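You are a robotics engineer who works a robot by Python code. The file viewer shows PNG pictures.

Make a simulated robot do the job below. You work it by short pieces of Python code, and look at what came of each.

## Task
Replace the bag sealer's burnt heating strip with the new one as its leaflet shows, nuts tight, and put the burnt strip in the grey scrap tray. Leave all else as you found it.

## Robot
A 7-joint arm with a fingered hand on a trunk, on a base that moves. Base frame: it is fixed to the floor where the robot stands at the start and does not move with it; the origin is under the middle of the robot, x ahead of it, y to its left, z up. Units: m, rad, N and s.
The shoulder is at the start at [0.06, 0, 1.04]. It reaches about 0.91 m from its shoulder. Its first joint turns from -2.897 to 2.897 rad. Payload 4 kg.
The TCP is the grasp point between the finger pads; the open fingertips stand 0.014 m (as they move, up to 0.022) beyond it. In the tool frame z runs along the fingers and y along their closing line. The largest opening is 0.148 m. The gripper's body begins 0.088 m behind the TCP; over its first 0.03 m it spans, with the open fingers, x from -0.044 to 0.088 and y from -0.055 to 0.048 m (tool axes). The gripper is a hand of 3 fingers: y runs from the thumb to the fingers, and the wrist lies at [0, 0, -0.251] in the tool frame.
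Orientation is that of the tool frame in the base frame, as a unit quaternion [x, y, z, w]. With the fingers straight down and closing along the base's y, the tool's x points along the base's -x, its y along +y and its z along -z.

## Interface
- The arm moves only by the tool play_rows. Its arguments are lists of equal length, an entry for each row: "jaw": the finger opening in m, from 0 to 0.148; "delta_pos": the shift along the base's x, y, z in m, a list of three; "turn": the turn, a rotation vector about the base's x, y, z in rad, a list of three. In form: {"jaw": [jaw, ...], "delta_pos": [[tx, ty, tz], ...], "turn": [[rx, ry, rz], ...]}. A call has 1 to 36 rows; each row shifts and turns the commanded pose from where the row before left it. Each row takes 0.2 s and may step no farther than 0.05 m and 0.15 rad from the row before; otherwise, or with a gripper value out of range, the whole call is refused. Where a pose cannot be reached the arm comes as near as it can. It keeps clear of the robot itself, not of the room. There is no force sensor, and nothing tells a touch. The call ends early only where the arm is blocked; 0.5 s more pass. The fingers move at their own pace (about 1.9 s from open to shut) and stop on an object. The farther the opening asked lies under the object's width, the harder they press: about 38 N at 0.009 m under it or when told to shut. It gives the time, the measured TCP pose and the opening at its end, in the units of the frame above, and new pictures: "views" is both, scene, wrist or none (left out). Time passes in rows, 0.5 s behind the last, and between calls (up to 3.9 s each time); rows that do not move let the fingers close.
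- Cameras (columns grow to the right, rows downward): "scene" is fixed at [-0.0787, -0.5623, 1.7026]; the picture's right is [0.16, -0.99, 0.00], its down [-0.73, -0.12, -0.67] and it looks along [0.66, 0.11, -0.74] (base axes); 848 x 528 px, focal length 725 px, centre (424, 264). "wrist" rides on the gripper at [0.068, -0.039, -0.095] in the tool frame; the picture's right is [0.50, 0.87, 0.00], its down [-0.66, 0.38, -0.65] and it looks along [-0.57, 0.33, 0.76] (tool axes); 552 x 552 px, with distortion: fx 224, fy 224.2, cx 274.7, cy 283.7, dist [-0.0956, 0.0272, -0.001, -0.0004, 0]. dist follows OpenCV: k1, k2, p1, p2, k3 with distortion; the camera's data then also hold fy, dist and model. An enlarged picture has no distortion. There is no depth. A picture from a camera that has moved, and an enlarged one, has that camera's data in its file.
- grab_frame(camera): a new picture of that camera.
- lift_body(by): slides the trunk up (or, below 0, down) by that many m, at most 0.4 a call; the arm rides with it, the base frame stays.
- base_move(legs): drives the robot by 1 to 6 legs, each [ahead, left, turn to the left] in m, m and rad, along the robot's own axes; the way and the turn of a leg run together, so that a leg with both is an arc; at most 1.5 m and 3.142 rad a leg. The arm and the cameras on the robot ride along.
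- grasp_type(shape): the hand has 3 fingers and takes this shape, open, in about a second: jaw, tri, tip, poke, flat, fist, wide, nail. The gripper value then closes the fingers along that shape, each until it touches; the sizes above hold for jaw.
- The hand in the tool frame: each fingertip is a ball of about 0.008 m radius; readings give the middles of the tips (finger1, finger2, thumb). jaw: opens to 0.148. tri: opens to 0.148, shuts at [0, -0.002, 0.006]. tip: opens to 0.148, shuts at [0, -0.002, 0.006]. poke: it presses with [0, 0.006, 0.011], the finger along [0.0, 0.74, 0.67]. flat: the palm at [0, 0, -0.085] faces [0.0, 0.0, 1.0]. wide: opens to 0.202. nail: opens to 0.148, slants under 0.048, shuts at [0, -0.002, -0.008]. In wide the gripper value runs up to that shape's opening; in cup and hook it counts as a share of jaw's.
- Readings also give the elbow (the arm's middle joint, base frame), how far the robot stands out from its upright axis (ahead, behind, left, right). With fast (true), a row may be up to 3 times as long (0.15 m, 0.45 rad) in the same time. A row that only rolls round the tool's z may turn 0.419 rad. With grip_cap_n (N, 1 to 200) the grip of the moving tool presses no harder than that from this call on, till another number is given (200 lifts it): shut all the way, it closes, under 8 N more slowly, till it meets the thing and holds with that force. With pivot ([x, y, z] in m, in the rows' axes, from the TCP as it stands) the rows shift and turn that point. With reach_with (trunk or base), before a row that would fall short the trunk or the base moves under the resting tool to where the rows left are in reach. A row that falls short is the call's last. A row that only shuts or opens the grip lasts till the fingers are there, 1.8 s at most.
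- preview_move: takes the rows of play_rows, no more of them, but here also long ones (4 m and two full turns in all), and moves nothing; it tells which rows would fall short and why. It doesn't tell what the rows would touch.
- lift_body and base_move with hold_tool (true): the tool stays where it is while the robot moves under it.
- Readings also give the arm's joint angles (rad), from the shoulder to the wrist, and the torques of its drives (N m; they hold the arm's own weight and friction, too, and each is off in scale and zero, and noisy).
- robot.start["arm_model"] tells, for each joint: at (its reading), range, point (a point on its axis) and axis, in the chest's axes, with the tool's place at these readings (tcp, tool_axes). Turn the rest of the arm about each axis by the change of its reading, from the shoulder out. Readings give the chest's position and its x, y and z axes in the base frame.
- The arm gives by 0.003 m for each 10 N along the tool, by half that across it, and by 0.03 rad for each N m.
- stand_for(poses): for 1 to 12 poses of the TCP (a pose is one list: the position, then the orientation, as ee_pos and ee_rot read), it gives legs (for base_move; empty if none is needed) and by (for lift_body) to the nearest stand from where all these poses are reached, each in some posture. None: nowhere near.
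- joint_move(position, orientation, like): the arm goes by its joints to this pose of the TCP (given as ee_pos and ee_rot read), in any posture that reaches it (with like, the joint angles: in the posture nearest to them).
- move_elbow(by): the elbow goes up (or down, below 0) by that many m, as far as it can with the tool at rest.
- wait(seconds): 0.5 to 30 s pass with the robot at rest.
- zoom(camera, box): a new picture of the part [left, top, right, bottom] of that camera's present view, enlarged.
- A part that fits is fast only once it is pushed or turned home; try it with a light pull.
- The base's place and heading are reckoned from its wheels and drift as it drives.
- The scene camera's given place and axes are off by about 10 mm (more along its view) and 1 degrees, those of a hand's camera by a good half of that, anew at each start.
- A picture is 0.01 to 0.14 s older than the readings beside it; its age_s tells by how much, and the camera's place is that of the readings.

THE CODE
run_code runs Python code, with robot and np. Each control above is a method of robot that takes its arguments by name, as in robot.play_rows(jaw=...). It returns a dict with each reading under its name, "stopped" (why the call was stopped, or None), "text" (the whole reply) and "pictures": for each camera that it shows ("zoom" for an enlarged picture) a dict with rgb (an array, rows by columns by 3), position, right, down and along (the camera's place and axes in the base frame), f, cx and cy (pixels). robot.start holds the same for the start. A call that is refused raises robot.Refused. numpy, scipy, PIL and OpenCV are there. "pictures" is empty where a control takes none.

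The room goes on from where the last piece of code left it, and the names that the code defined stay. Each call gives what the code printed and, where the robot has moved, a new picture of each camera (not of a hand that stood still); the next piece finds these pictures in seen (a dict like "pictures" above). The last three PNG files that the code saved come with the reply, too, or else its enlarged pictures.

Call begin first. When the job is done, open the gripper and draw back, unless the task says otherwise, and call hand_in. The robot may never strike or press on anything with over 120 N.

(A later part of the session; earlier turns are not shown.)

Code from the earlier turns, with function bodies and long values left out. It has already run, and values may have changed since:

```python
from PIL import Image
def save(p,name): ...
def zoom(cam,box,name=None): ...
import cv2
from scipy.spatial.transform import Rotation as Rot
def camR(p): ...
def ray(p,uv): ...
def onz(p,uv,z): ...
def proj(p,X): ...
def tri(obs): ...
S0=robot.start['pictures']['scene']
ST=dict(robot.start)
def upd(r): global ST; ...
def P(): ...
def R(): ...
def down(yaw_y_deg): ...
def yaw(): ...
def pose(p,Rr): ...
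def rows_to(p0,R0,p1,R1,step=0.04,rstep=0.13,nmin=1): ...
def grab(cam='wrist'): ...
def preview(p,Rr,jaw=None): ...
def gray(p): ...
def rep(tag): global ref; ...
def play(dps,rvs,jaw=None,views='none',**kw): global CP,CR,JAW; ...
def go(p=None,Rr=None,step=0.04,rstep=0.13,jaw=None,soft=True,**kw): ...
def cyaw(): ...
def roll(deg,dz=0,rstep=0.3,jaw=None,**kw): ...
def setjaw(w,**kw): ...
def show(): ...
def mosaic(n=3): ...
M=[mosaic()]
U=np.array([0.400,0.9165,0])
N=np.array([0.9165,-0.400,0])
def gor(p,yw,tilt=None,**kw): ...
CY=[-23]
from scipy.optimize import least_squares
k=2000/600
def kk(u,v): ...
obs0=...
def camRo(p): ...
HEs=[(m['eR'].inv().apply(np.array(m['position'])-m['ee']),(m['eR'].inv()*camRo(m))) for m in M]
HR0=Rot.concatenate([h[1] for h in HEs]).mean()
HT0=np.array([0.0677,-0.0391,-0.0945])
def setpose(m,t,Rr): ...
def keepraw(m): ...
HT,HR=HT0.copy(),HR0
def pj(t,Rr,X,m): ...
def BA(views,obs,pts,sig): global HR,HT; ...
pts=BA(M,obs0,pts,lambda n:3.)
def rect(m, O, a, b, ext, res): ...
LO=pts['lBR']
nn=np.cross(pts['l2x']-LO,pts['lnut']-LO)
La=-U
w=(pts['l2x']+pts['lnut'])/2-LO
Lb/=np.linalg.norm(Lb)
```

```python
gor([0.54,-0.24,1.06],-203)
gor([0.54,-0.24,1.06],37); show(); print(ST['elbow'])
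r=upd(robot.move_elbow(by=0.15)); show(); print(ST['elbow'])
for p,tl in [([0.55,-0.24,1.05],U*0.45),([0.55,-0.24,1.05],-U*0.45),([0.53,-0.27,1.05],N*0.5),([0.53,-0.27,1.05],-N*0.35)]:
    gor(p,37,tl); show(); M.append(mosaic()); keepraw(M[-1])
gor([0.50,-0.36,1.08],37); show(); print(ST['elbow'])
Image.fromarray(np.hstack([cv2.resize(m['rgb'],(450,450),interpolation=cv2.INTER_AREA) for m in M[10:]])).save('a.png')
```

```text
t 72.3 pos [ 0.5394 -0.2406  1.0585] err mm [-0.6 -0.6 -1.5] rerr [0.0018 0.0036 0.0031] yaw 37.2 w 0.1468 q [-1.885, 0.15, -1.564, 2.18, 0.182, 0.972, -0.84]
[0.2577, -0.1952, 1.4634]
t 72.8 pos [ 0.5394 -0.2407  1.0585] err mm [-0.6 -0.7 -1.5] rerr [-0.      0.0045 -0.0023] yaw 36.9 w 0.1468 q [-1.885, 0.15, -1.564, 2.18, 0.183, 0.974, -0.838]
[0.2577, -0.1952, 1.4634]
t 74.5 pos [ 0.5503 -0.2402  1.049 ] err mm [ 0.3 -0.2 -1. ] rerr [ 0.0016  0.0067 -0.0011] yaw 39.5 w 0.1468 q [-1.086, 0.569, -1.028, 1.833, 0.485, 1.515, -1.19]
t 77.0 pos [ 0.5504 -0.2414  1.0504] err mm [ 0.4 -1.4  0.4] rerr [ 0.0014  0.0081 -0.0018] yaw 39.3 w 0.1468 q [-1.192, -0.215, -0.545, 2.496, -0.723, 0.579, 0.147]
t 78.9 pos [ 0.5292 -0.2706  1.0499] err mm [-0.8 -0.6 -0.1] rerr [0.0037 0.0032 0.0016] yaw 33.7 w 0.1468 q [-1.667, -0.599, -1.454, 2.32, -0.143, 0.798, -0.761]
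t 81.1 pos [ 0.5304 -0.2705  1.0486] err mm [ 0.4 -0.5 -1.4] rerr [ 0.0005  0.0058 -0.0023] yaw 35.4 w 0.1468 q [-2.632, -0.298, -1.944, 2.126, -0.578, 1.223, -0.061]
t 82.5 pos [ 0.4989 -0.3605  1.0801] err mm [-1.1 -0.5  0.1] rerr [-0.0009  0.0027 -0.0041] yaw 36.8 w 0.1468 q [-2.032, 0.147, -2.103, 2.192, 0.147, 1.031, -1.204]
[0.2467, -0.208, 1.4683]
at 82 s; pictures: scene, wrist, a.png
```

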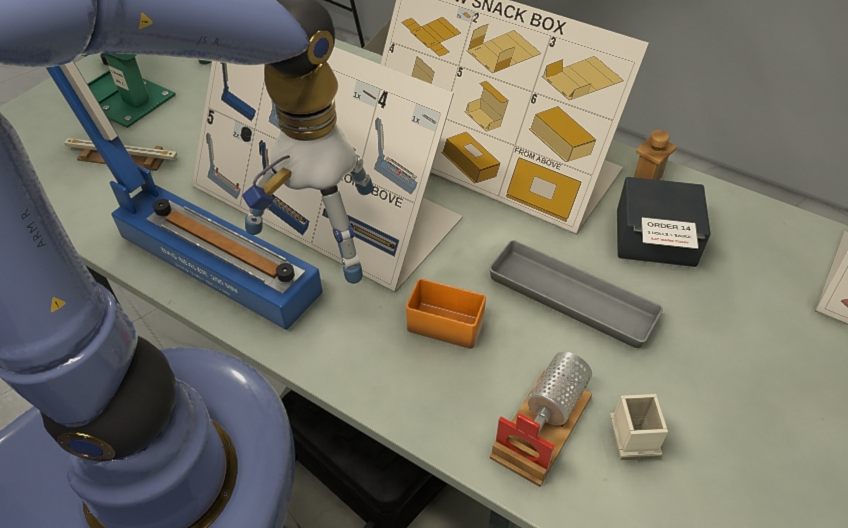

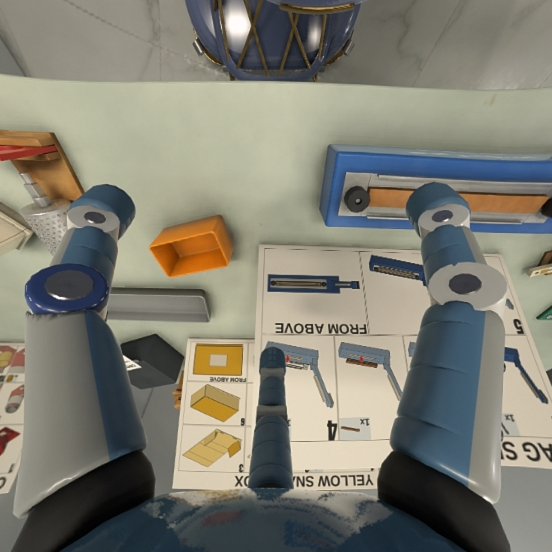

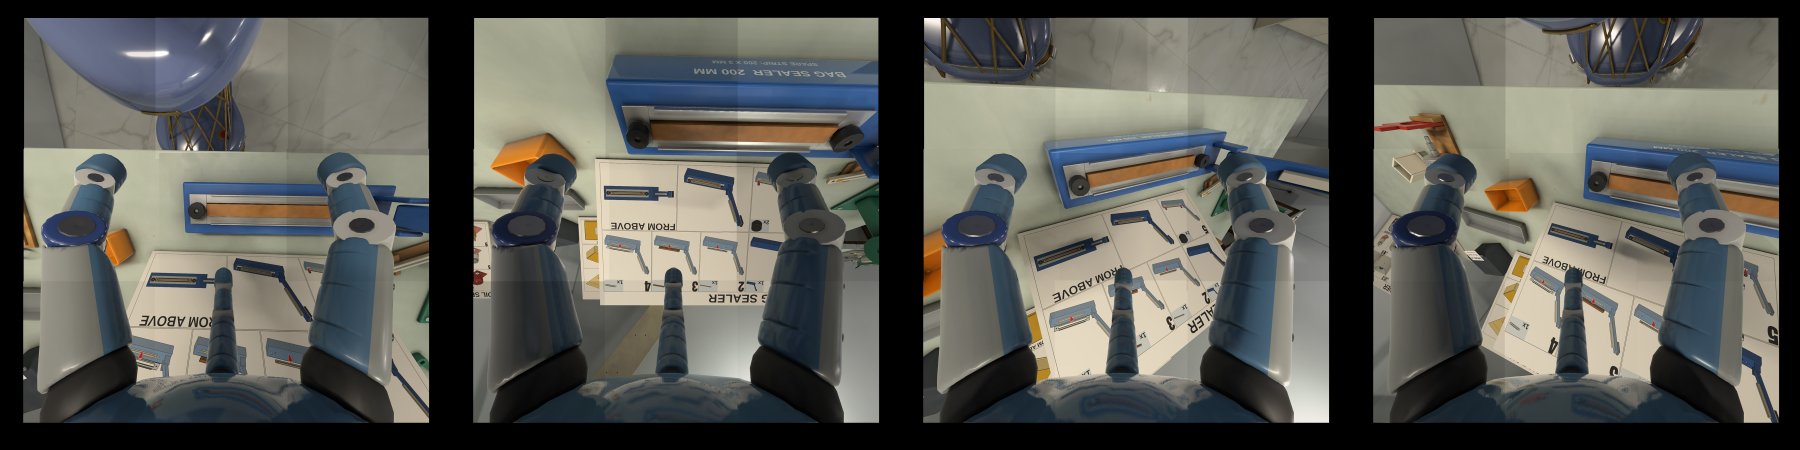

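```python
M.append(mosaic()); keepraw(M[-1])
def nominal(m): 
    t=(m['ee']+m['raw'][0]-m['eR'].apply(HT0))/2; m['T']=(t,m['eR']); setpose(m,t+m['eR'].apply(HT),m['eR']*HR)
for m in M[10:]: nominal(m)
k=2000/450
def k2(u,v): return ((u%450+.5)*k-.5,(v+.5)*k-.5)
obs0['nR'].update({10:k2(197,211),11:k2(637,138),12:k2(1079,186),13:k2(1597,182)})
obs0['nL'].update({11:k2(849,139),12:k2(1205,161)})
EXT=[-.43,.01,-.01,.28];RES=.0004
def g8(im): return cv2.cvtColor(im,cv2.COLOR_RGB2GRAY).astype('float32')
def ncc(img,tp,c,srch):
    h=tp.shape[0]//2; x,y=int(round(c[0])),int(round(c[1]))
    x0,y0=max(0,x-h-srch),max(0,y-h-srch); win=img[y0:y+h+srch+1,x0:x+h+srch+1]
    if win.shape[0]<2*h+5 or win.shape[1]<2*h+5 or win.std()<2: return None
    s=cv2.matchTemplate(win,tp,cv2.TM_CCOEFF_NORMED); j,i=np.unravel_index(s.argmax(),s.shape)
    if not(0<i<s.shape[1]-1 and 0<j<s.shape[0]-1): return None
    if img[y0+j:y0+j+2*h+1,x0+i:x0+i+2*h+1].min()<1: return None
    dx=.5*(s[j,i-1]-s[j,i+1])/(s[j,i-1]-2*s[j,i]+s[j,i+1]-1e-9);dy=.5*(s[j-1,i]-s[j+1,i])/(s[j-1,i]-2*s[j,i]+s[j+1,i]-1e-9)
    return np.array([x0+i+h+dx,y0+j+h+dy]),s[j,i]
def r2w(c,pl): 
    O,a,b,ext,res=pl; return O+(ext[0]+c[0]*res)*a+(ext[3]-c[1]*res)*b
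def w2r(X,pl):
    O,a,b,ext,res=pl; return np.array([((X-O)@a-ext[0])/res,(ext[3]-(X-O)@b)/res])
def pp(m,X): return pj(np.array(m['position']),camRo(m),X,m)
def match_all(views,pl,refs,srch,tag,thr=.88,h=20):
    G=[cv2.GaussianBlur(g8(rect(m,*pl)),(0,0),1.0) for m in views]; obs={};pts={};tps={}
    for ri in refs:
        cs=cv2.goodFeaturesToTrack(G[ri],200,0.03,22,blockSize=9)[:,0]
        for c in cs:
            x,y=map(int,np.round(c)); tp=G[ri][y-h:y+h+1,x-h:x+h+1]
            if min(x,y)<h or tp.shape!=(2*h+1,2*h+1) or tp.min()<1: continue
            X=r2w((x,y),pl)
            if any(np.linalg.norm(X-q)<.008 for q in pts.values()): continue
            o={}
            for i,g in enumerate(G):
                rr=ncc(g,tp,(x,y),srch)
                if rr and rr[1]>thr: o[i]=pp(views[i],r2w(rr[0],pl))[0]
            if len(o)>=4: n='%s%d'%(tag,len(obs)); obs[n]=o;pts[n]=X;tps[n]=tp.copy()
    return obs,pts,tps
for it,srch in enumerate((22,10,5)):
    PL=(LO,La,Lb,EXT,RES)
    ob,pt,TP=match_all(M,PL,[4,11,14,1],srch,'f')
    ob.update({n:obs0[n] for n in('nR','nL')}); pt.update({n:pts[n] for n in('nR','nL')})
    pt=BA(M,ob,pt,lambda n:3. if n[0]=='n' else 1.); pts.update({n:pt[n] for n in('nR','nL')})
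    X=np.array([v for n,v in pt.items() if n[0]=='f']); w=np.ones(len(X),bool)
    for _ in range(4):
        c=X[w].mean(0); nn=np.linalg.svd(X[w]-c)[2][2]; d=(X-c)@nn; w=np.abs(d)<3*1.48*np.median(np.abs(d))
    nn*=np.sign(nn[2]); La=np.cross([0,0,1],nn);La/=np.linalg.norm(La); Lb=np.cross(nn,La); LO=LO-nn*((LO-c)@nn)
    print(len(X),'plane rms mm',d[w].std()*1e3,w.sum(),La,Lb,pt['nR'],pt['nL'])
```

```text
HE [ 0.0023  0.0014  0.0028 -0.0001 -0.0034  0.004 ] sd [0.0002 0.0002 0.0006 0.0007 0.0011 0.0013] px med [0.14, 0.15, 0.16, 0.2, 0.11, 0.27, 0.28, 0.36, 0.24, 0.34, 0.18, 0.11, 0.12, 0.16, 0.14] [45, 92, 71, 50, 105, 30, 16, 15, 14, 14, 69, 106, 106, 79, 81]
123 plane rms mm 0.18110037766459777 116 [-0.4287 -0.9035  0.    ] [ 0.452  -0.2145  0.8658] [ 0.5391 -0.2811  0.9402] [ 0.6389 -0.0599  0.9396]
HE [ 0.0023  0.0014  0.0027 -0.0002 -0.0033  0.0043] sd [0.0002 0.0002 0.0006 0.0007 0.0011 0.0013] px med [0.11, 0.08, 0.11, 0.12, 0.08, 0.17, 0.2, 0.15, 0.12, 0.15, 0.11, 0.07, 0.09, 0.09, 0.09] [46, 92, 75, 56, 116, 30, 17, 16, 17, 15, 65, 109, 114, 77, 85]
127 plane rms mm 0.10636793598490232 121 [-0.4285 -0.9035  0.    ] [ 0.4516 -0.2142  0.8661] [ 0.539  -0.2811  0.9403] [ 0.639  -0.0599  0.9397]
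HE [ 0.0023  0.0014  0.0028 -0.0002 -0.0034  0.0042] sd [0.0002 0.0002 0.0006 0.0007 0.0011 0.0013] px med [0.08, 0.07, 0.12, 0.12, 0.08, 0.16, 0.25, 0.14, 0.17, 0.18, 0.08, 0.06, 0.09, 0.08, 0.08] [48, 94, 68, 52, 113, 29, 17, 16, 18, 15, 67, 109, 112, 76, 82]
124 plane rms mm 0.07806929931384667 114 [-0.4286 -0.9035  0.    ] [ 0.4516 -0.2142  0.8661] [ 0.5391 -0.2811  0.9402] [ 0.6389 -0.0599  0.9396]
at 82 s; pictures: 254_zoom.png, 255_zoom.png, 256_zoom.png
```

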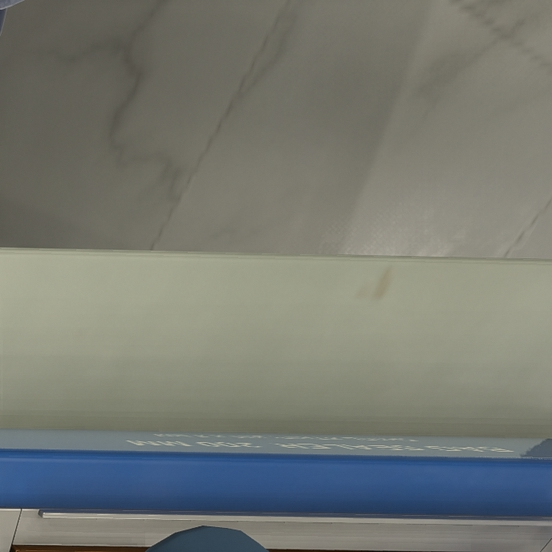

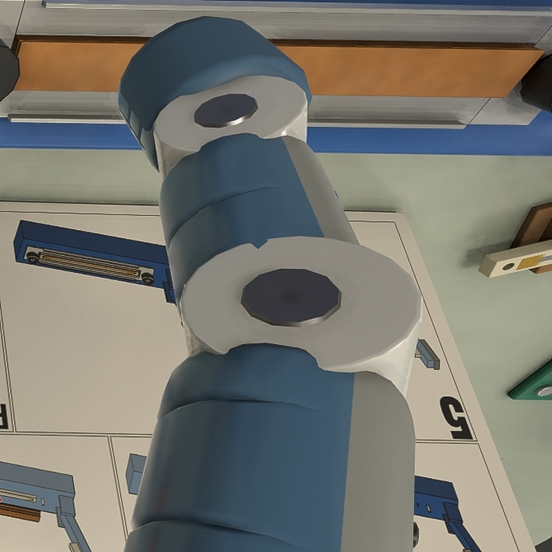

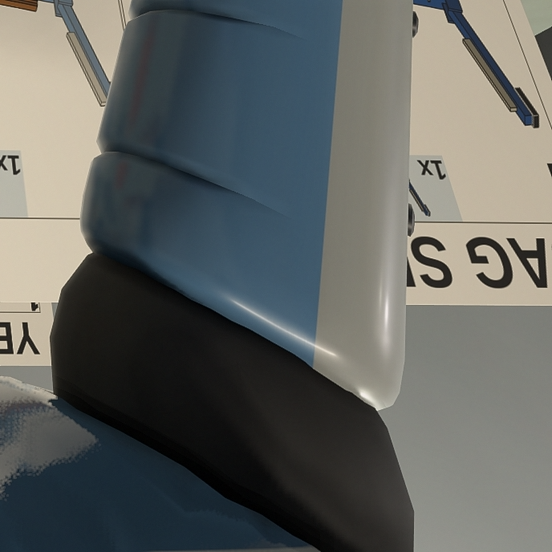

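```python
LO=LO; PL=(LO,La,Lb,EXT,RES); Ln=np.cross(La,Lb)
FP={n:v-Ln*((v-LO)@Ln) for n,v in pt.items() if n[0]=='f' and abs((v-LO)@Ln)<.0004}
FT={n:TP[n] for n in FP}
def pnp(m,X,uv,t0,R0,st,sr):
    def f(x):
        e=(pj(t0+x[:3],Rot.from_rotvec(x[3:])*R0,X,m)-uv)/.3
        return np.concatenate([e.ravel(),x[:3]/st,x[3:]/sr])
    s=least_squares(f,np.zeros(6),loss='soft_l1',x_scale=1e-3)
    e=np.linalg.norm(s.fun[:-6].reshape(-1,2),axis=1)*.3
    s=least_squares(f,s.x,loss='cauchy',x_scale=1e-3)
    e=np.linalg.norm(s.fun[:-6].reshape(-1,2),axis=1)*.3
    sd=np.sqrt(np.diag(np.linalg.pinv(s.jac.T@s.jac)))
    setpose(m,t0+s.x[:3],Rot.from_rotvec(s.x[3:])*R0); return e,sd
def fmatch(m,srch,thr=.85):
    G=cv2.GaussianBlur(g8(rect(m,*PL)),(0,0),1.0);X=[];uv=[]
    for n,p in FP.items():
        rr=ncc(G,FT[n],w2r(p,PL),srch)
        if rr and rr[1]>thr: X.append(p);uv.append(pp(m,r2w(rr[0],PL))[0])
    return np.array(X),np.array(uv)
OFF=(np.zeros(3),Rot.identity())   # world(map) = OFF * base frame
def b2w(p,Rr=None):
    q=OFF[1].apply(p)+OFF[0]
    return q if Rr is None else (q,OFF[1]*Rr)
def w2b(p,Rr=None):
    q=OFF[1].inv().apply(np.array(p)-OFF[0])
    return q if Rr is None else (q,OFF[1].inv()*Rr)
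def localize(m,srchs=(16,5),st=.001,sr=.003,quiet=False):
    keepraw(m); t=(m['ee']+m['raw'][0]-m['eR'].apply(HT0))/2; t,Rr=b2w(t,m['eR'])
    t0,R0=t+Rr.apply(HT),Rr*HR; setpose(m,t0,R0); e=[];sd=np.ones(6)
    for s in srchs:
        X,uv=fmatch(m,s)
        if len(X)<4: break
        e,sd=pnp(m,X,uv,t0,R0,st,sr)
    Rr=camRo(m)*HR.inv(); m['T']=(m['position']-Rr.apply(HT),Rr)
    if not quiet:
        cp,cr=b2w(m['CP'],m['CR'])
        print('loc n',len(e),'med %.2f'%(np.median(e) if len(e) else -1),'sd mm',sd[:3]*1e3,'TCP',m['T'][0],'-cmd mm',(m['T'][0]-cp)*1e3,'rot',(Rr*cr.inv()).as_rotvec())
    return m
for m in M[:10:3]:
    m2=dict(m); localize(m2); print((m2['T'][0]-m['T'][0])*1e3)
# sealer frame
SU=pts['nL']-pts['nR'];SU[2]=0;print(np.linalg.norm(SU));SU/=np.linalg.norm(SU);SN=np.array([SU[1],-SU[0],0]);Z=np.array([0,0,1.])
SO=(pts['nL']+pts['nR'])/2;SO[2]=0;print(SO,SU,np.degrees(np.arctan2(SN[1],SN[0])))
def SW(s,t,z): return SO+s*SU+t*SN+z*Z
def WS(X): X=np.array(X); return np.array([(X-SO)@SU,(X-SO)@SN,X[2]])
def ortho(m,z,ext,res,grid=0.01,name=None):
    # columns: s, rows: t (front of the table, -t, at the top)
    im=rect(m,SO+z*Z,SU,-SN,[ext[0],ext[1],-ext[3],-ext[2]],res).copy()
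    if grid:
        ov=im.copy()
        for s in np.arange(np.ceil(ext[0]/grid-1e-6),ext[1]/grid)*grid:
            x=int(round((s-ext[0])/res)); cv2.line(ov,(x,0),(x,im.shape[0]),(0,255,0),1); cv2.putText(im,'%g'%round(s*1e3,1),(x+2,12),0,.4,(255,255,0),1); cv2.putText(ov,'%g'%round(s*1e3,1),(x+2,12),0,.4,(255,255,0),1)
        for t in np.arange(np.ceil(ext[2]/grid-1e-6),ext[3]/grid)*grid:
            y=int(round((t-ext[2])/res)); cv2.line(ov,(0,y),(im.shape[1],y),(0,255,0),1); cv2.putText(im,'%g'%round(t*1e3,1),(2,y-2),0,.4,(255,255,0),1); cv2.putText(ov,'%g'%round(t*1e3,1),(2,y-2),0,.4,(255,255,0),1)
        im=cv2.addWeighted(im,.7,ov,.3,0)
    return im
def sv(im,name): Image.fromarray(im).save(name)
def bright(im,g=.6): return (255*(im/255.)**g).astype('uint8')
sv(bright(np.vstack([np.hstack([ortho(M[i],.940,[-.15,-.09,-.03,.03],.00015) for i in row]) for row in ([0,2,3,8],[7,11,6,5])])),'a.png')
sv(bright(np.vstack([np.hstack([ortho(M[i],.940,[.09,.15,-.03,.03],.00015) for i in row]) for row in ([1,2,4,6],[8,9,11,12])])),'b.png')
```

```text
loc n 48 med 0.07 sd mm [0.1237 0.1194 0.1189] TCP [ 0.5503 -0.2554  0.9977] -cmd mm [ 0.2706 -0.3922 -2.3174] rot [0.0046 0.     0.0008]
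[-0.0541 -0.106   0.0553]
loc n 48 med 0.10 sd mm [0.1171 0.1484 0.1299] TCP [ 0.5593 -0.2313  0.9991] -cmd mm [-0.7069 -1.2507 -0.9027] rot [-0.0015  0.0039 -0.0038]
[ 0.0948 -0.0252  0.2056]
loc n 15 med 0.10 sd mm [0.2289 0.137  0.1647] TCP [ 0.5795 -0.2008  0.9988] -cmd mm [-0.5492 -0.8024 -1.2276] rot [-0.0015 -0.0029 -0.0002]
[-0.0465 -0.1135 -0.5119]
loc n 13 med 0.16 sd mm [0.2107 0.2028 0.176 ] TCP [ 0.5898 -0.1607  0.999 ] -cmd mm [-0.1725 -0.6667 -0.9881] rot [-0.0064 -0.0038 -0.0017]
[-0.0659  0.2102 -0.1419]
0.24270014233079426
[ 0.589  -0.1705  0.    ] [0.4116 0.9114 0.    ] -24.303414408449246
at 82 s; pictures: a.png, b.png
```

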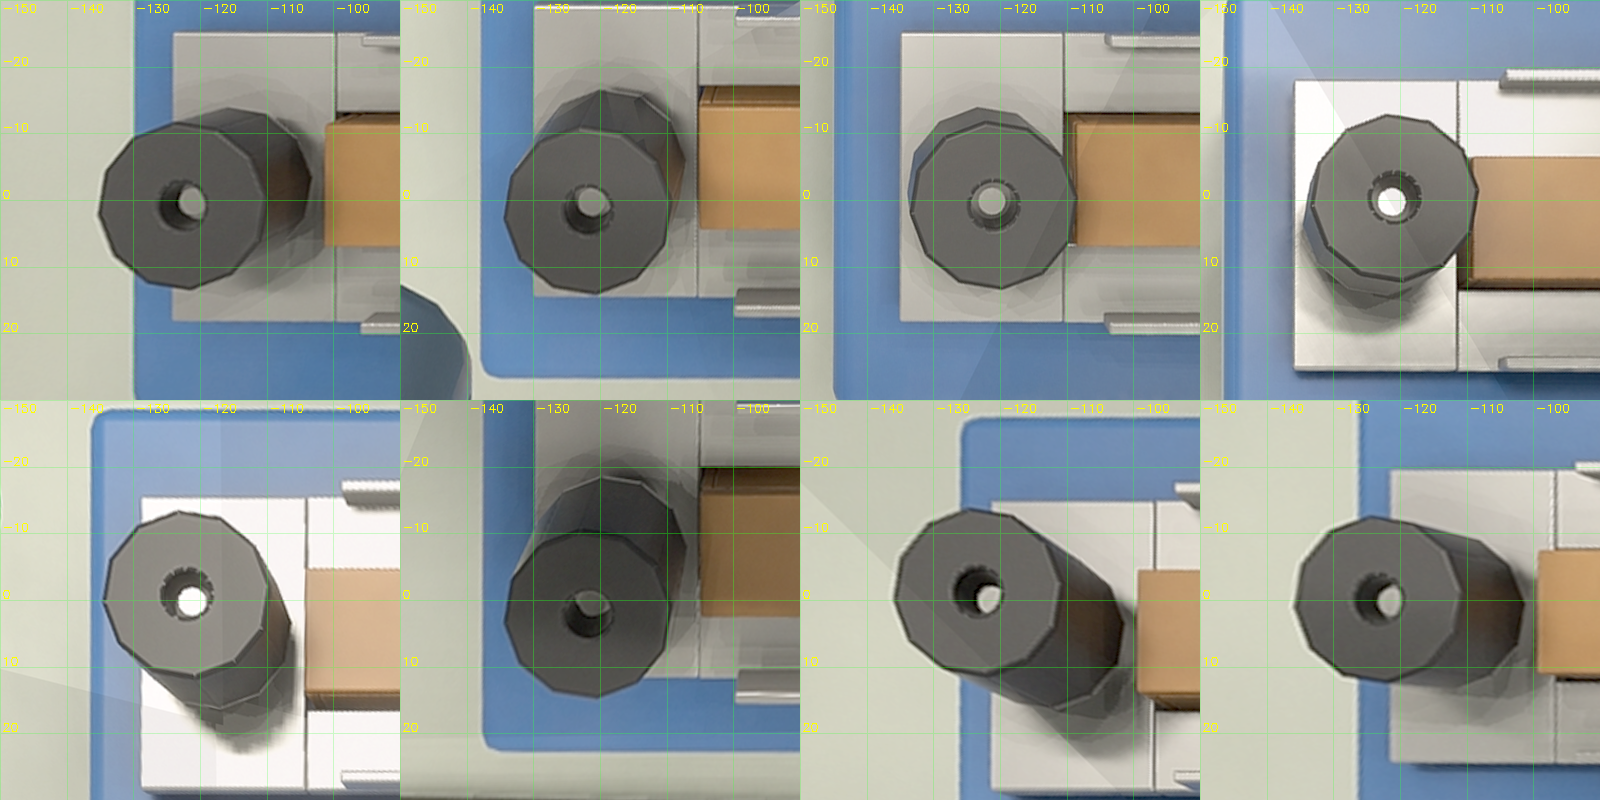

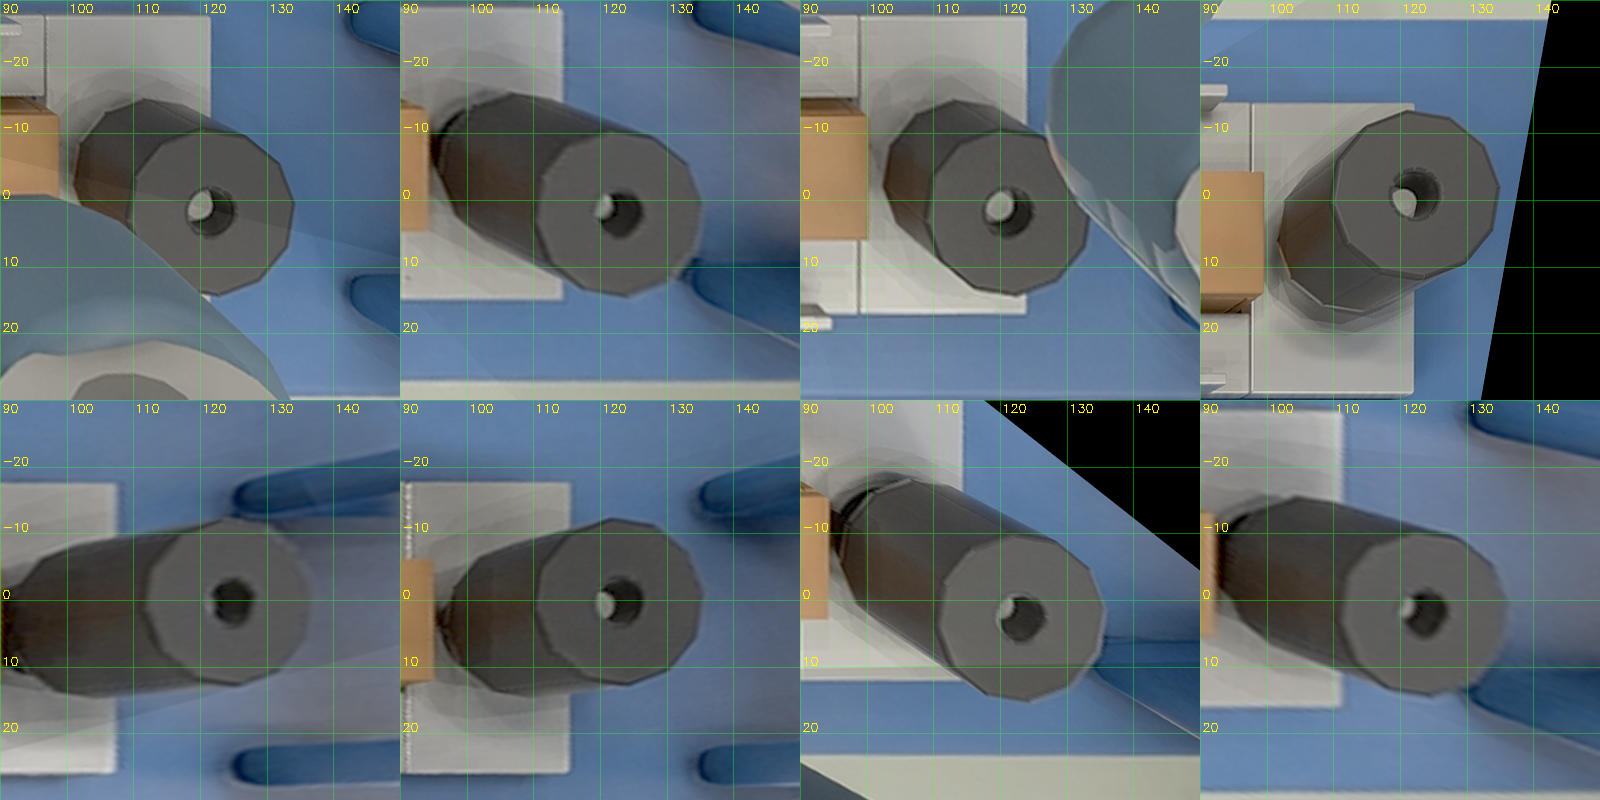

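```python
def trio(clicks,z,ext,res,views=None):
    views=views or M; ob=[]
    for i,(x,y) in clicks.items():
        X=SW(ext[0]+x*res,ext[2]+y*res,z); ob.append((views[i],pp(views[i],X)[0]))
    X,e=tri(ob); return WS(X)*1e3,round(max(e)*1e3,2)
eR=[-.15,-.09,-.03,.03];eL=[.09,.15,-.03,.03]
for n,c,e in [('nutR',{0:(183,205),2:(189,210),3:(194,205),8:(194,197),7:(187,195),11:(187,214),6:(177,195),5:(179,199)},eR),
('nutL',{1:(212,212),2:(219,214),4:(208,212),6:(217,195),8:(230,202),9:(219,201),11:(222,218),12:(224,212)},eL),
('f--',{0:(173,33),2:(134,7),3:(101,34),8:(94,81),7:(141,97),6:(191,101),5:(190,70)},eR),
('f-+',{0:(173,321),2:(134,296),3:(101,321),8:(94,371),7:(141,388),11:(134,277),6:(191,393),5:(190,363)},eR),
('f+-',{1:(210,15),2:(163,8),4:(226,16),6:(213,104),8:(117,82),9:(171,82),12:(142,9)},eL),
('f++',{2:(163,299),4:(226,314),6:(213,393),8:(117,372),9:(171,372),12:(142,306)},eL),
('c-+',{0:(325,246),2:(299,228),3:(277,246),11:(302,216)},eR),('c--',{8:(273,157),7:(305,169),6:(338,170),5:(337,149)},eR),
('c++',{2:(28,231),4:(68,239),12:(15,235)},eL),('c+-',{6:(63,171),9:(33,158)},eL),
('rib',{0:(362,41),2:(335,19),3:(305,40),8:(305,74),7:(342,87),6:(375,88),5:(375,67)},eR)]:
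    print(n,*trio(c,.940,e,.00015))
def side(m,t,ext,res,grid=.01):
    im=rect(m,SO+t*SN,SU,Z,ext,res).copy(); ov=im.copy()
    for s in np.arange(np.ceil(ext[0]/grid-1e-6),ext[1]/grid)*grid:
        x=int(round((s-ext[0])/res)); cv2.line(ov,(x,0),(x,im.shape[0]),(0,255,0),1)
        for q in(im,ov): cv2.putText(q,'%g'%round(s*1e3,1),(x+2,12),0,.4,(255,255,0),1)
    for z in np.arange(np.ceil(ext[2]/grid-1e-6),ext[3]/grid)*grid:
        y=int(round((ext[3]-z)/res)); cv2.line(ov,(0,y),(im.shape[1],y),(0,255,0),1)
        for q in(im,ov): cv2.putText(q,'%g'%round(z*1e3,1),(2,y-2),0,.4,(255,255,0),1)
    return cv2.addWeighted(im,.7,ov,.3,0)
gor([0.47,-0.10,1.05],20,-U*0.35); show(); M.append(localize(mosaic()))
gor([0.49,0.0,1.08],10,-U*0.45); show(); M.append(localize(mosaic()))
sv(bright(np.hstack([side(M[i],-.011,[.08,.32,.88,1.28],.0005,.02) for i in (12,15,16)])),'a.png')
sv(np.hstack([cv2.resize(m['rgb'],(900,900),interpolation=cv2.INTER_AREA) for m in M[15:]]),'b.png')
```

```text
nutR [-121.2196    0.228   942.3045] 0.3
nutL [120.0021   0.7396 942.4896] 0.5
f-- [-134.5446  -23.5409  924.519 ] 0.2
f-+ [-134.6667   24.2702  924.2759] 0.3
f+- [133.3858 -23.2523 924.4983] 0.3
f++ [133.2855  24.6736 924.6446] 0.2
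c-+ [-106.463     9.9996  929.8295] 0.2
c-- [-106.4929   -9.4493  929.9564] 0.2
c++ [104.8649  10.1325 930.336 ] 0.1
c+- [105.3566  -9.2353 930.0183] 0.2
rib [-101.1651  -22.9589  928.8404] 0.6
t 86.6 pos [ 0.4771 -0.1463  1.055 ] err mm [  7.1 -46.3   5. ] rerr [ 0.0205  0.0616 -0.0041] yaw 21.0 w 0.1468 q [-1.888, 1.766, -2.377, 2.47, 1.192, 1.97, -1.349]
loc n 99 med 0.06 sd mm [0.2277 0.2401 0.4133] TCP [ 0.4773 -0.146   1.0556] -cmd mm [  7.2616 -45.9538   5.5868] rot [ 0.0169  0.0591 -0.0052]
t 87.9 pos [ 0.4781 -0.1377  1.0578] err mm [ -11.9 -137.7  -22.2] rerr [0.0745 0.1339 0.0021] yaw 11.1 w 0.1468 q [-1.892, 1.787, -2.398, 2.471, 1.21, 2.0, -1.157]
loc n 98 med 0.06 sd mm [0.2248 0.2429 0.3254] TCP [ 0.4773 -0.1374  1.0572] -cmd mm [ -12.7362 -137.3907  -22.7542] rot [0.0715 0.1351 0.0023]
at 88 s; pictures: scene, wrist, a.png, b.png
```

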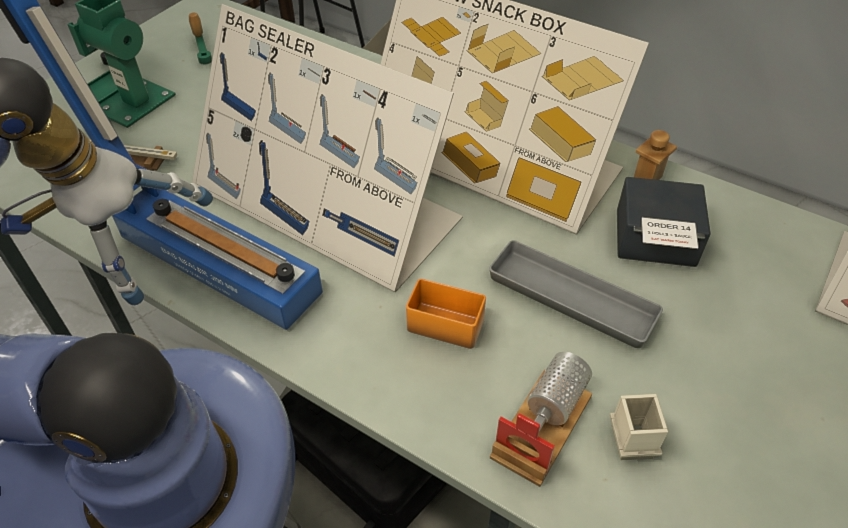

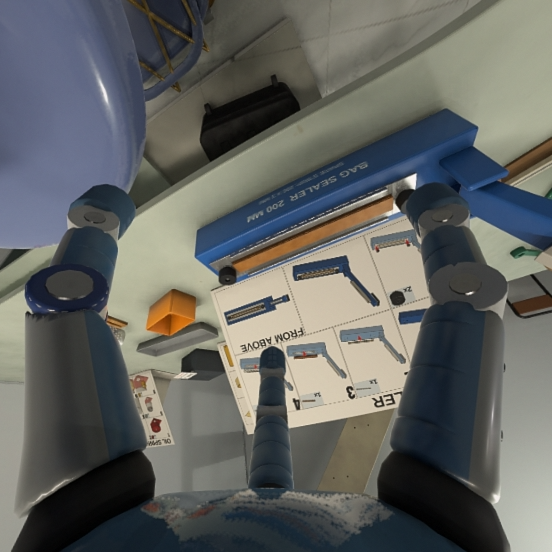

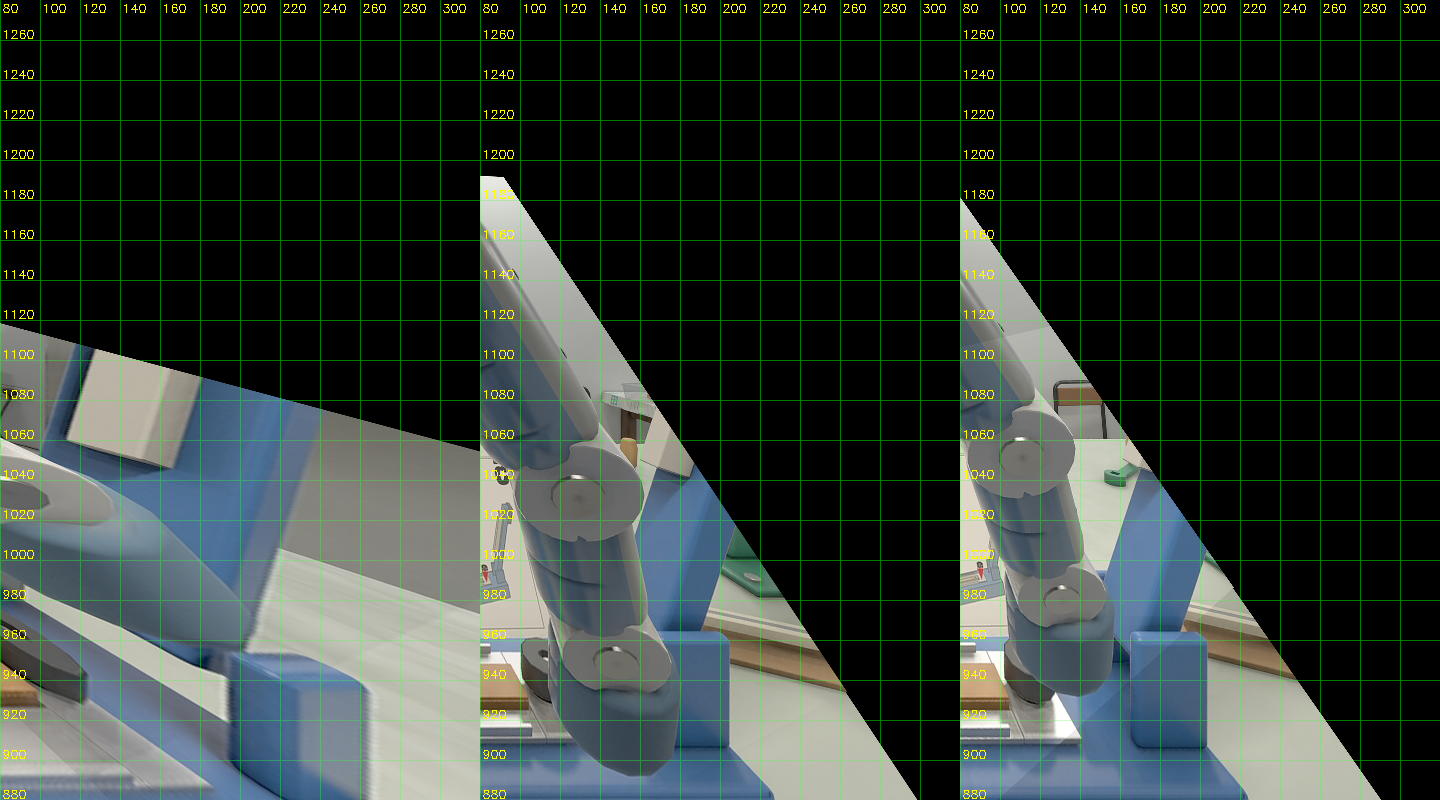

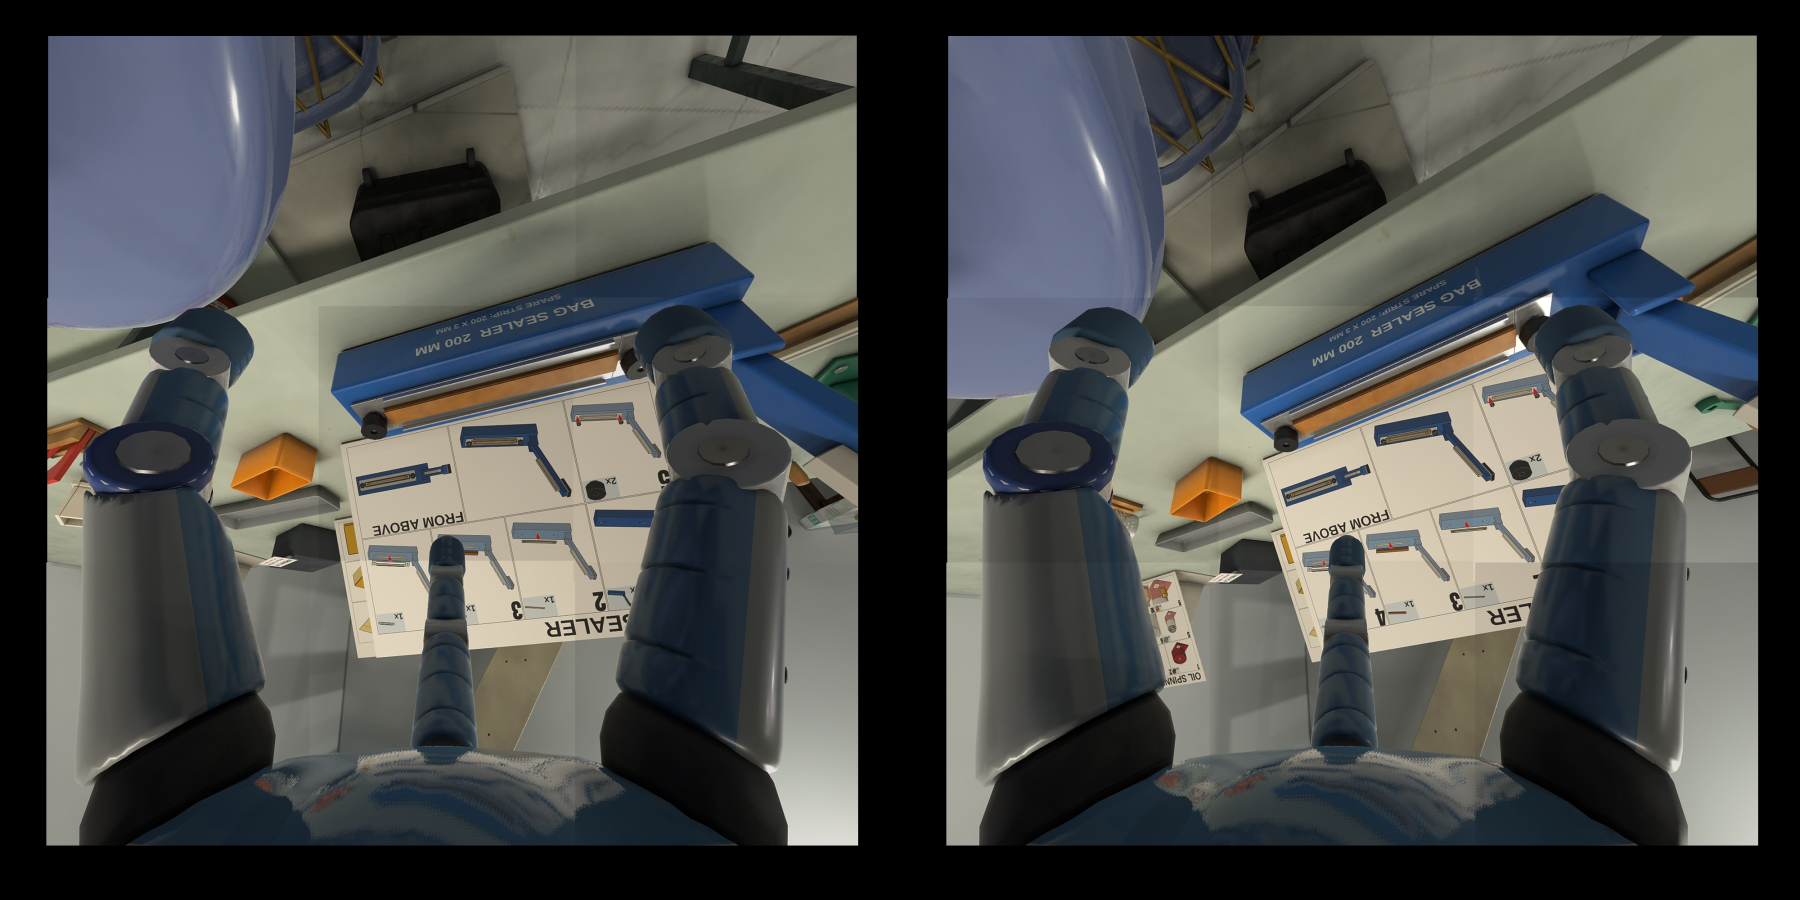

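```python
print(ST['text'])
CP=P();CR=R()
_play=play
def play(dps,rvs,jaw=None,views='none',tol=.007,**kw):
    global CP,CR
    r=_play(dps,rvs,jaw,views,**kw)
    if np.linalg.norm(P()-CP)>tol or (R()*CR.inv()).magnitude()>.06 or 'short' in r['text']:
        print(r['text']); print('CP',CP); raise RuntimeError('fell short / off')
    return r
go([0.48,-0.24,1.08],down(15)); CY[0]=15; show(); print(ST['text'])
```

```text
clock: 87.9
ee_pos: [0.4781, -0.1377, 1.0578]
ee_rot: [0.636, 0.757, 0.049, 0.14]
grip_width: 0.1468
shape: tri
fingertips: [[0.0705, 0.0407, 0.0059], [-0.0702, 0.0407, 0.0059], [0.0004, -0.082, 0.006]]
joint angles: [-1.892, 1.787, -2.398, 2.471, 1.21, 2.0, -1.157]
joint torques: [-0.11, -12.47, -4.1, -2.1, 0.12, -0.22, -0.06]
elbow: [0.2713, 0.0905, 1.0836]
out of reach, approached as far as the arm can: row 1 (row 1: the arm would meet the robot's body; short by 0.027 m and 0.017 rad)
joints allow a turn about the tool's z of: [4.014, 0.0]
trunk travel left (down, up): [-0.566, 0.024]
robot x, y, heading: [0.1623, -0.2175, -0.412]
stands out: [0.343, 0.347, 0.396, 0.327]
chest position: [0.162, -0.2159, 1.1285]
chest axes: [[0.9169, -0.399, -0.0001], [0.399, 0.9169, -0.0001], [0.0001, 0.0001, 1.0]]
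t 89.3 pos [ 0.4788 -0.2414  1.0781] err mm [-1.2 -1.4 -1.9] rerr [-0.0048  0.0037  0.002 ] yaw 15.1 w 0.1468 q [-1.705, 1.173, -2.115, 2.327, 0.909, 1.653, -1.435]
clock: 89.3
ee_pos: [0.4788, -0.2414, 1.0781]
ee_rot: [0.608, 0.794, -0.003, 0.0]
grip_width: 0.1468
shape: tri
fingertips: [[0.0705, 0.0407, 0.0059], [-0.0702, 0.0407, 0.0059], [0.0004, -0.082, 0.006]]
joint angles: [-1.705, 1.173, -2.115, 2.327, 0.909, 1.653, -1.435]
joint torques: [-0.21, -9.9, -5.27, -3.77, -0.09, -0.04, -0.06]
elbow: [0.3311, 0.0417, 1.2816]
joints allow a turn about the tool's z of: [4.538, -1.396]
trunk travel left (down, up): [-0.566, 0.024]
robot x, y, heading: [0.1623, -0.2175, -0.412]
stands out: [0.389, 0.347, 0.386, 0.327]
chest position: [0.1618, -0.2163, 1.1322]
chest axes: [[0.9169, -0.399, 0.0001], [0.399, 0.9169, -0.0001], [-0.0001, 0.0002, 1.0]]
at 89 s; pictures: scene, wrist
```

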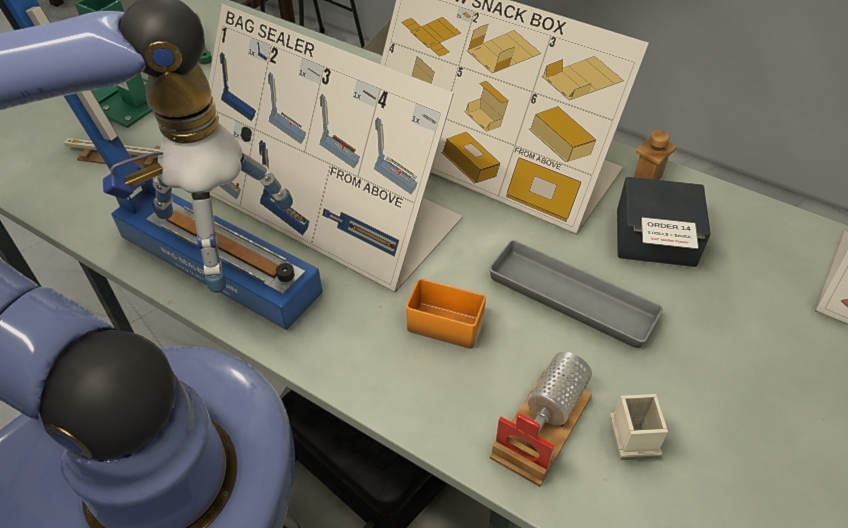

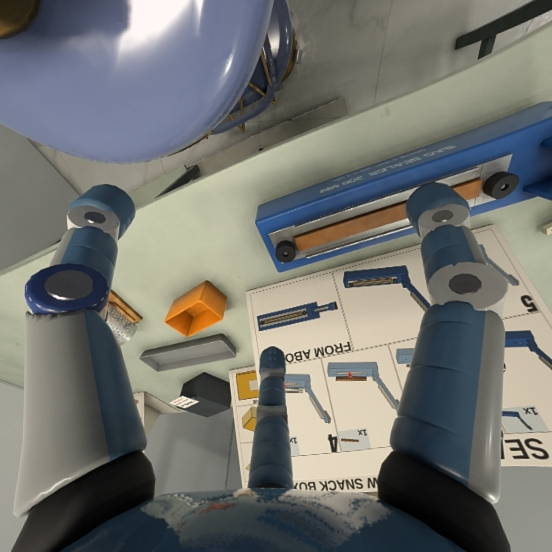

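```python
a,b=SW(-.1212,.00023,0),SW(.1200,.00070,0); SO=(a+b)/2; SU=(b-a)/np.linalg.norm(b-a); SN=np.array([SU[1],-SU[0],0]); HS=np.linalg.norm(b-a)/2
Y0=np.degrees(np.arctan2(SN[1],SN[0])); print(SO,SU,HS,Y0)
gor([0.50,-0.42,1.10],15); r=upd(robot.move_elbow(by=0.2)); show(); print(ST['elbow'])
gor([0.48,-0.60,1.12],15); show()
def smosaic(box,nx,ny,sc=4.):
    W,H=int((box[2]-box[0])*sc),int((box[3]-box[1])*sc); big=np.zeros((H,W,3),'uint8')
    f=S0['f']*sc; cx=(S0['cx']-box[0])*sc; cy=(S0['cy']-box[1])*sc
    ex=np.linspace(box[0],box[2],nx+1);ey=np.linspace(box[1],box[3],ny+1)
    for i in range(nx):
        for j in range(ny):
            z=zoom('scene',[max(0,ex[i]-3),max(0,ey[j]-3),min(848,ex[i+1]+3),min(528,ey[j+1]+3)])
            s=f/z['f']; A=np.array([[s,0,cx-s*z['cx']],[0,s,cy-s*z['cy']]])
            im=cv2.warpAffine(np.asarray(z['rgb']).astype('uint8'),A,(W,H),flags=cv2.INTER_CUBIC)
            m=np.zeros(z['rgb'].shape[:2],'uint8'); m[2:-2,2:-2]=1
            m=cv2.warpAffine(m,A,(W,H),flags=cv2.INTER_NEAREST)>0; big[m]=im[m]
    p=dict(rgb=big,f=f,cx=cx,cy=cy); setpose(p,*SCAM); return p
SCAM=(np.array(S0['position']),camRo(S0))
SM=smosaic([0,0,460,345],3,3)
# start: rotate so that the nuts fit
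Xs=np.array([SW(-HS,0,.9424),SW(HS,0,.9424),LO]); uv=(np.array([(285,270),(161.5,205),(396,290)])+0)*4.
e,sd=pnp(SM,Xs,uv,SCAM[0],SCAM[1],.0005,.02); print(e)
for s in (25,8,4):
    X,uv=fmatch(SM,s,.8); e,sd=pnp(SM,X,uv,SM['position'],camRo(SM),.02,.03); print(len(e),np.median(e),sd,SM['position'])
SCAM=(SM['position'].copy(),camRo(SM))
sv(bright(np.hstack([ortho(SM,.9424,e_,.00015) for e_ in (eR,eL)]+[ortho(SM,.9245,e_,.00015) for e_ in (eR,eL)])),'a.png')
sv(bright(np.hstack([side(SM,t,[.08,.30,.88,1.2],.0004,.01) for t in (-.015,-.010)])),'b.png')
```

```text
[ 0.5892 -0.1712  0.    ] [0.4133 0.9106 0.    ] 0.12060022895915247 -24.41506027199828
t 92.5 pos [ 0.5001 -0.4198  1.0989] err mm [ 0.1  0.2 -1.1] rerr [-0.0048  0.0037 -0.0008] yaw 15.0 w 0.1468 q [-1.389, 0.236, -1.693, 2.066, 0.255, 1.117, -1.094]
[0.2894, -0.2011, 1.4573]
t 94.3 pos [ 0.4797 -0.5995  1.1187] err mm [-0.3  0.5 -1.3] rerr [-0.0048  0.0037  0.002 ] yaw 15.1 w 0.1468 q [-0.298, 0.492, -1.131, 1.635, 0.456, 1.309, -1.581]
[5.675  4.1665 0.026 ]
119 0.17107495845900622 [0.0003 0.0003 0.0004 0.0002 0.0004 0.0002] [-0.0843 -0.5707  1.6939]
119 0.1429305643496855 [0.0003 0.0003 0.0003 0.0002 0.0003 0.0002] [-0.0842 -0.5708  1.6941]
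119 0.1389056936378692 [0.0003 0.0003 0.0003 0.0002 0.0003 0.0002] [-0.0842 -0.5708  1.6941]
at 94 s; pictures: scene, wrist, a.png, b.png
```

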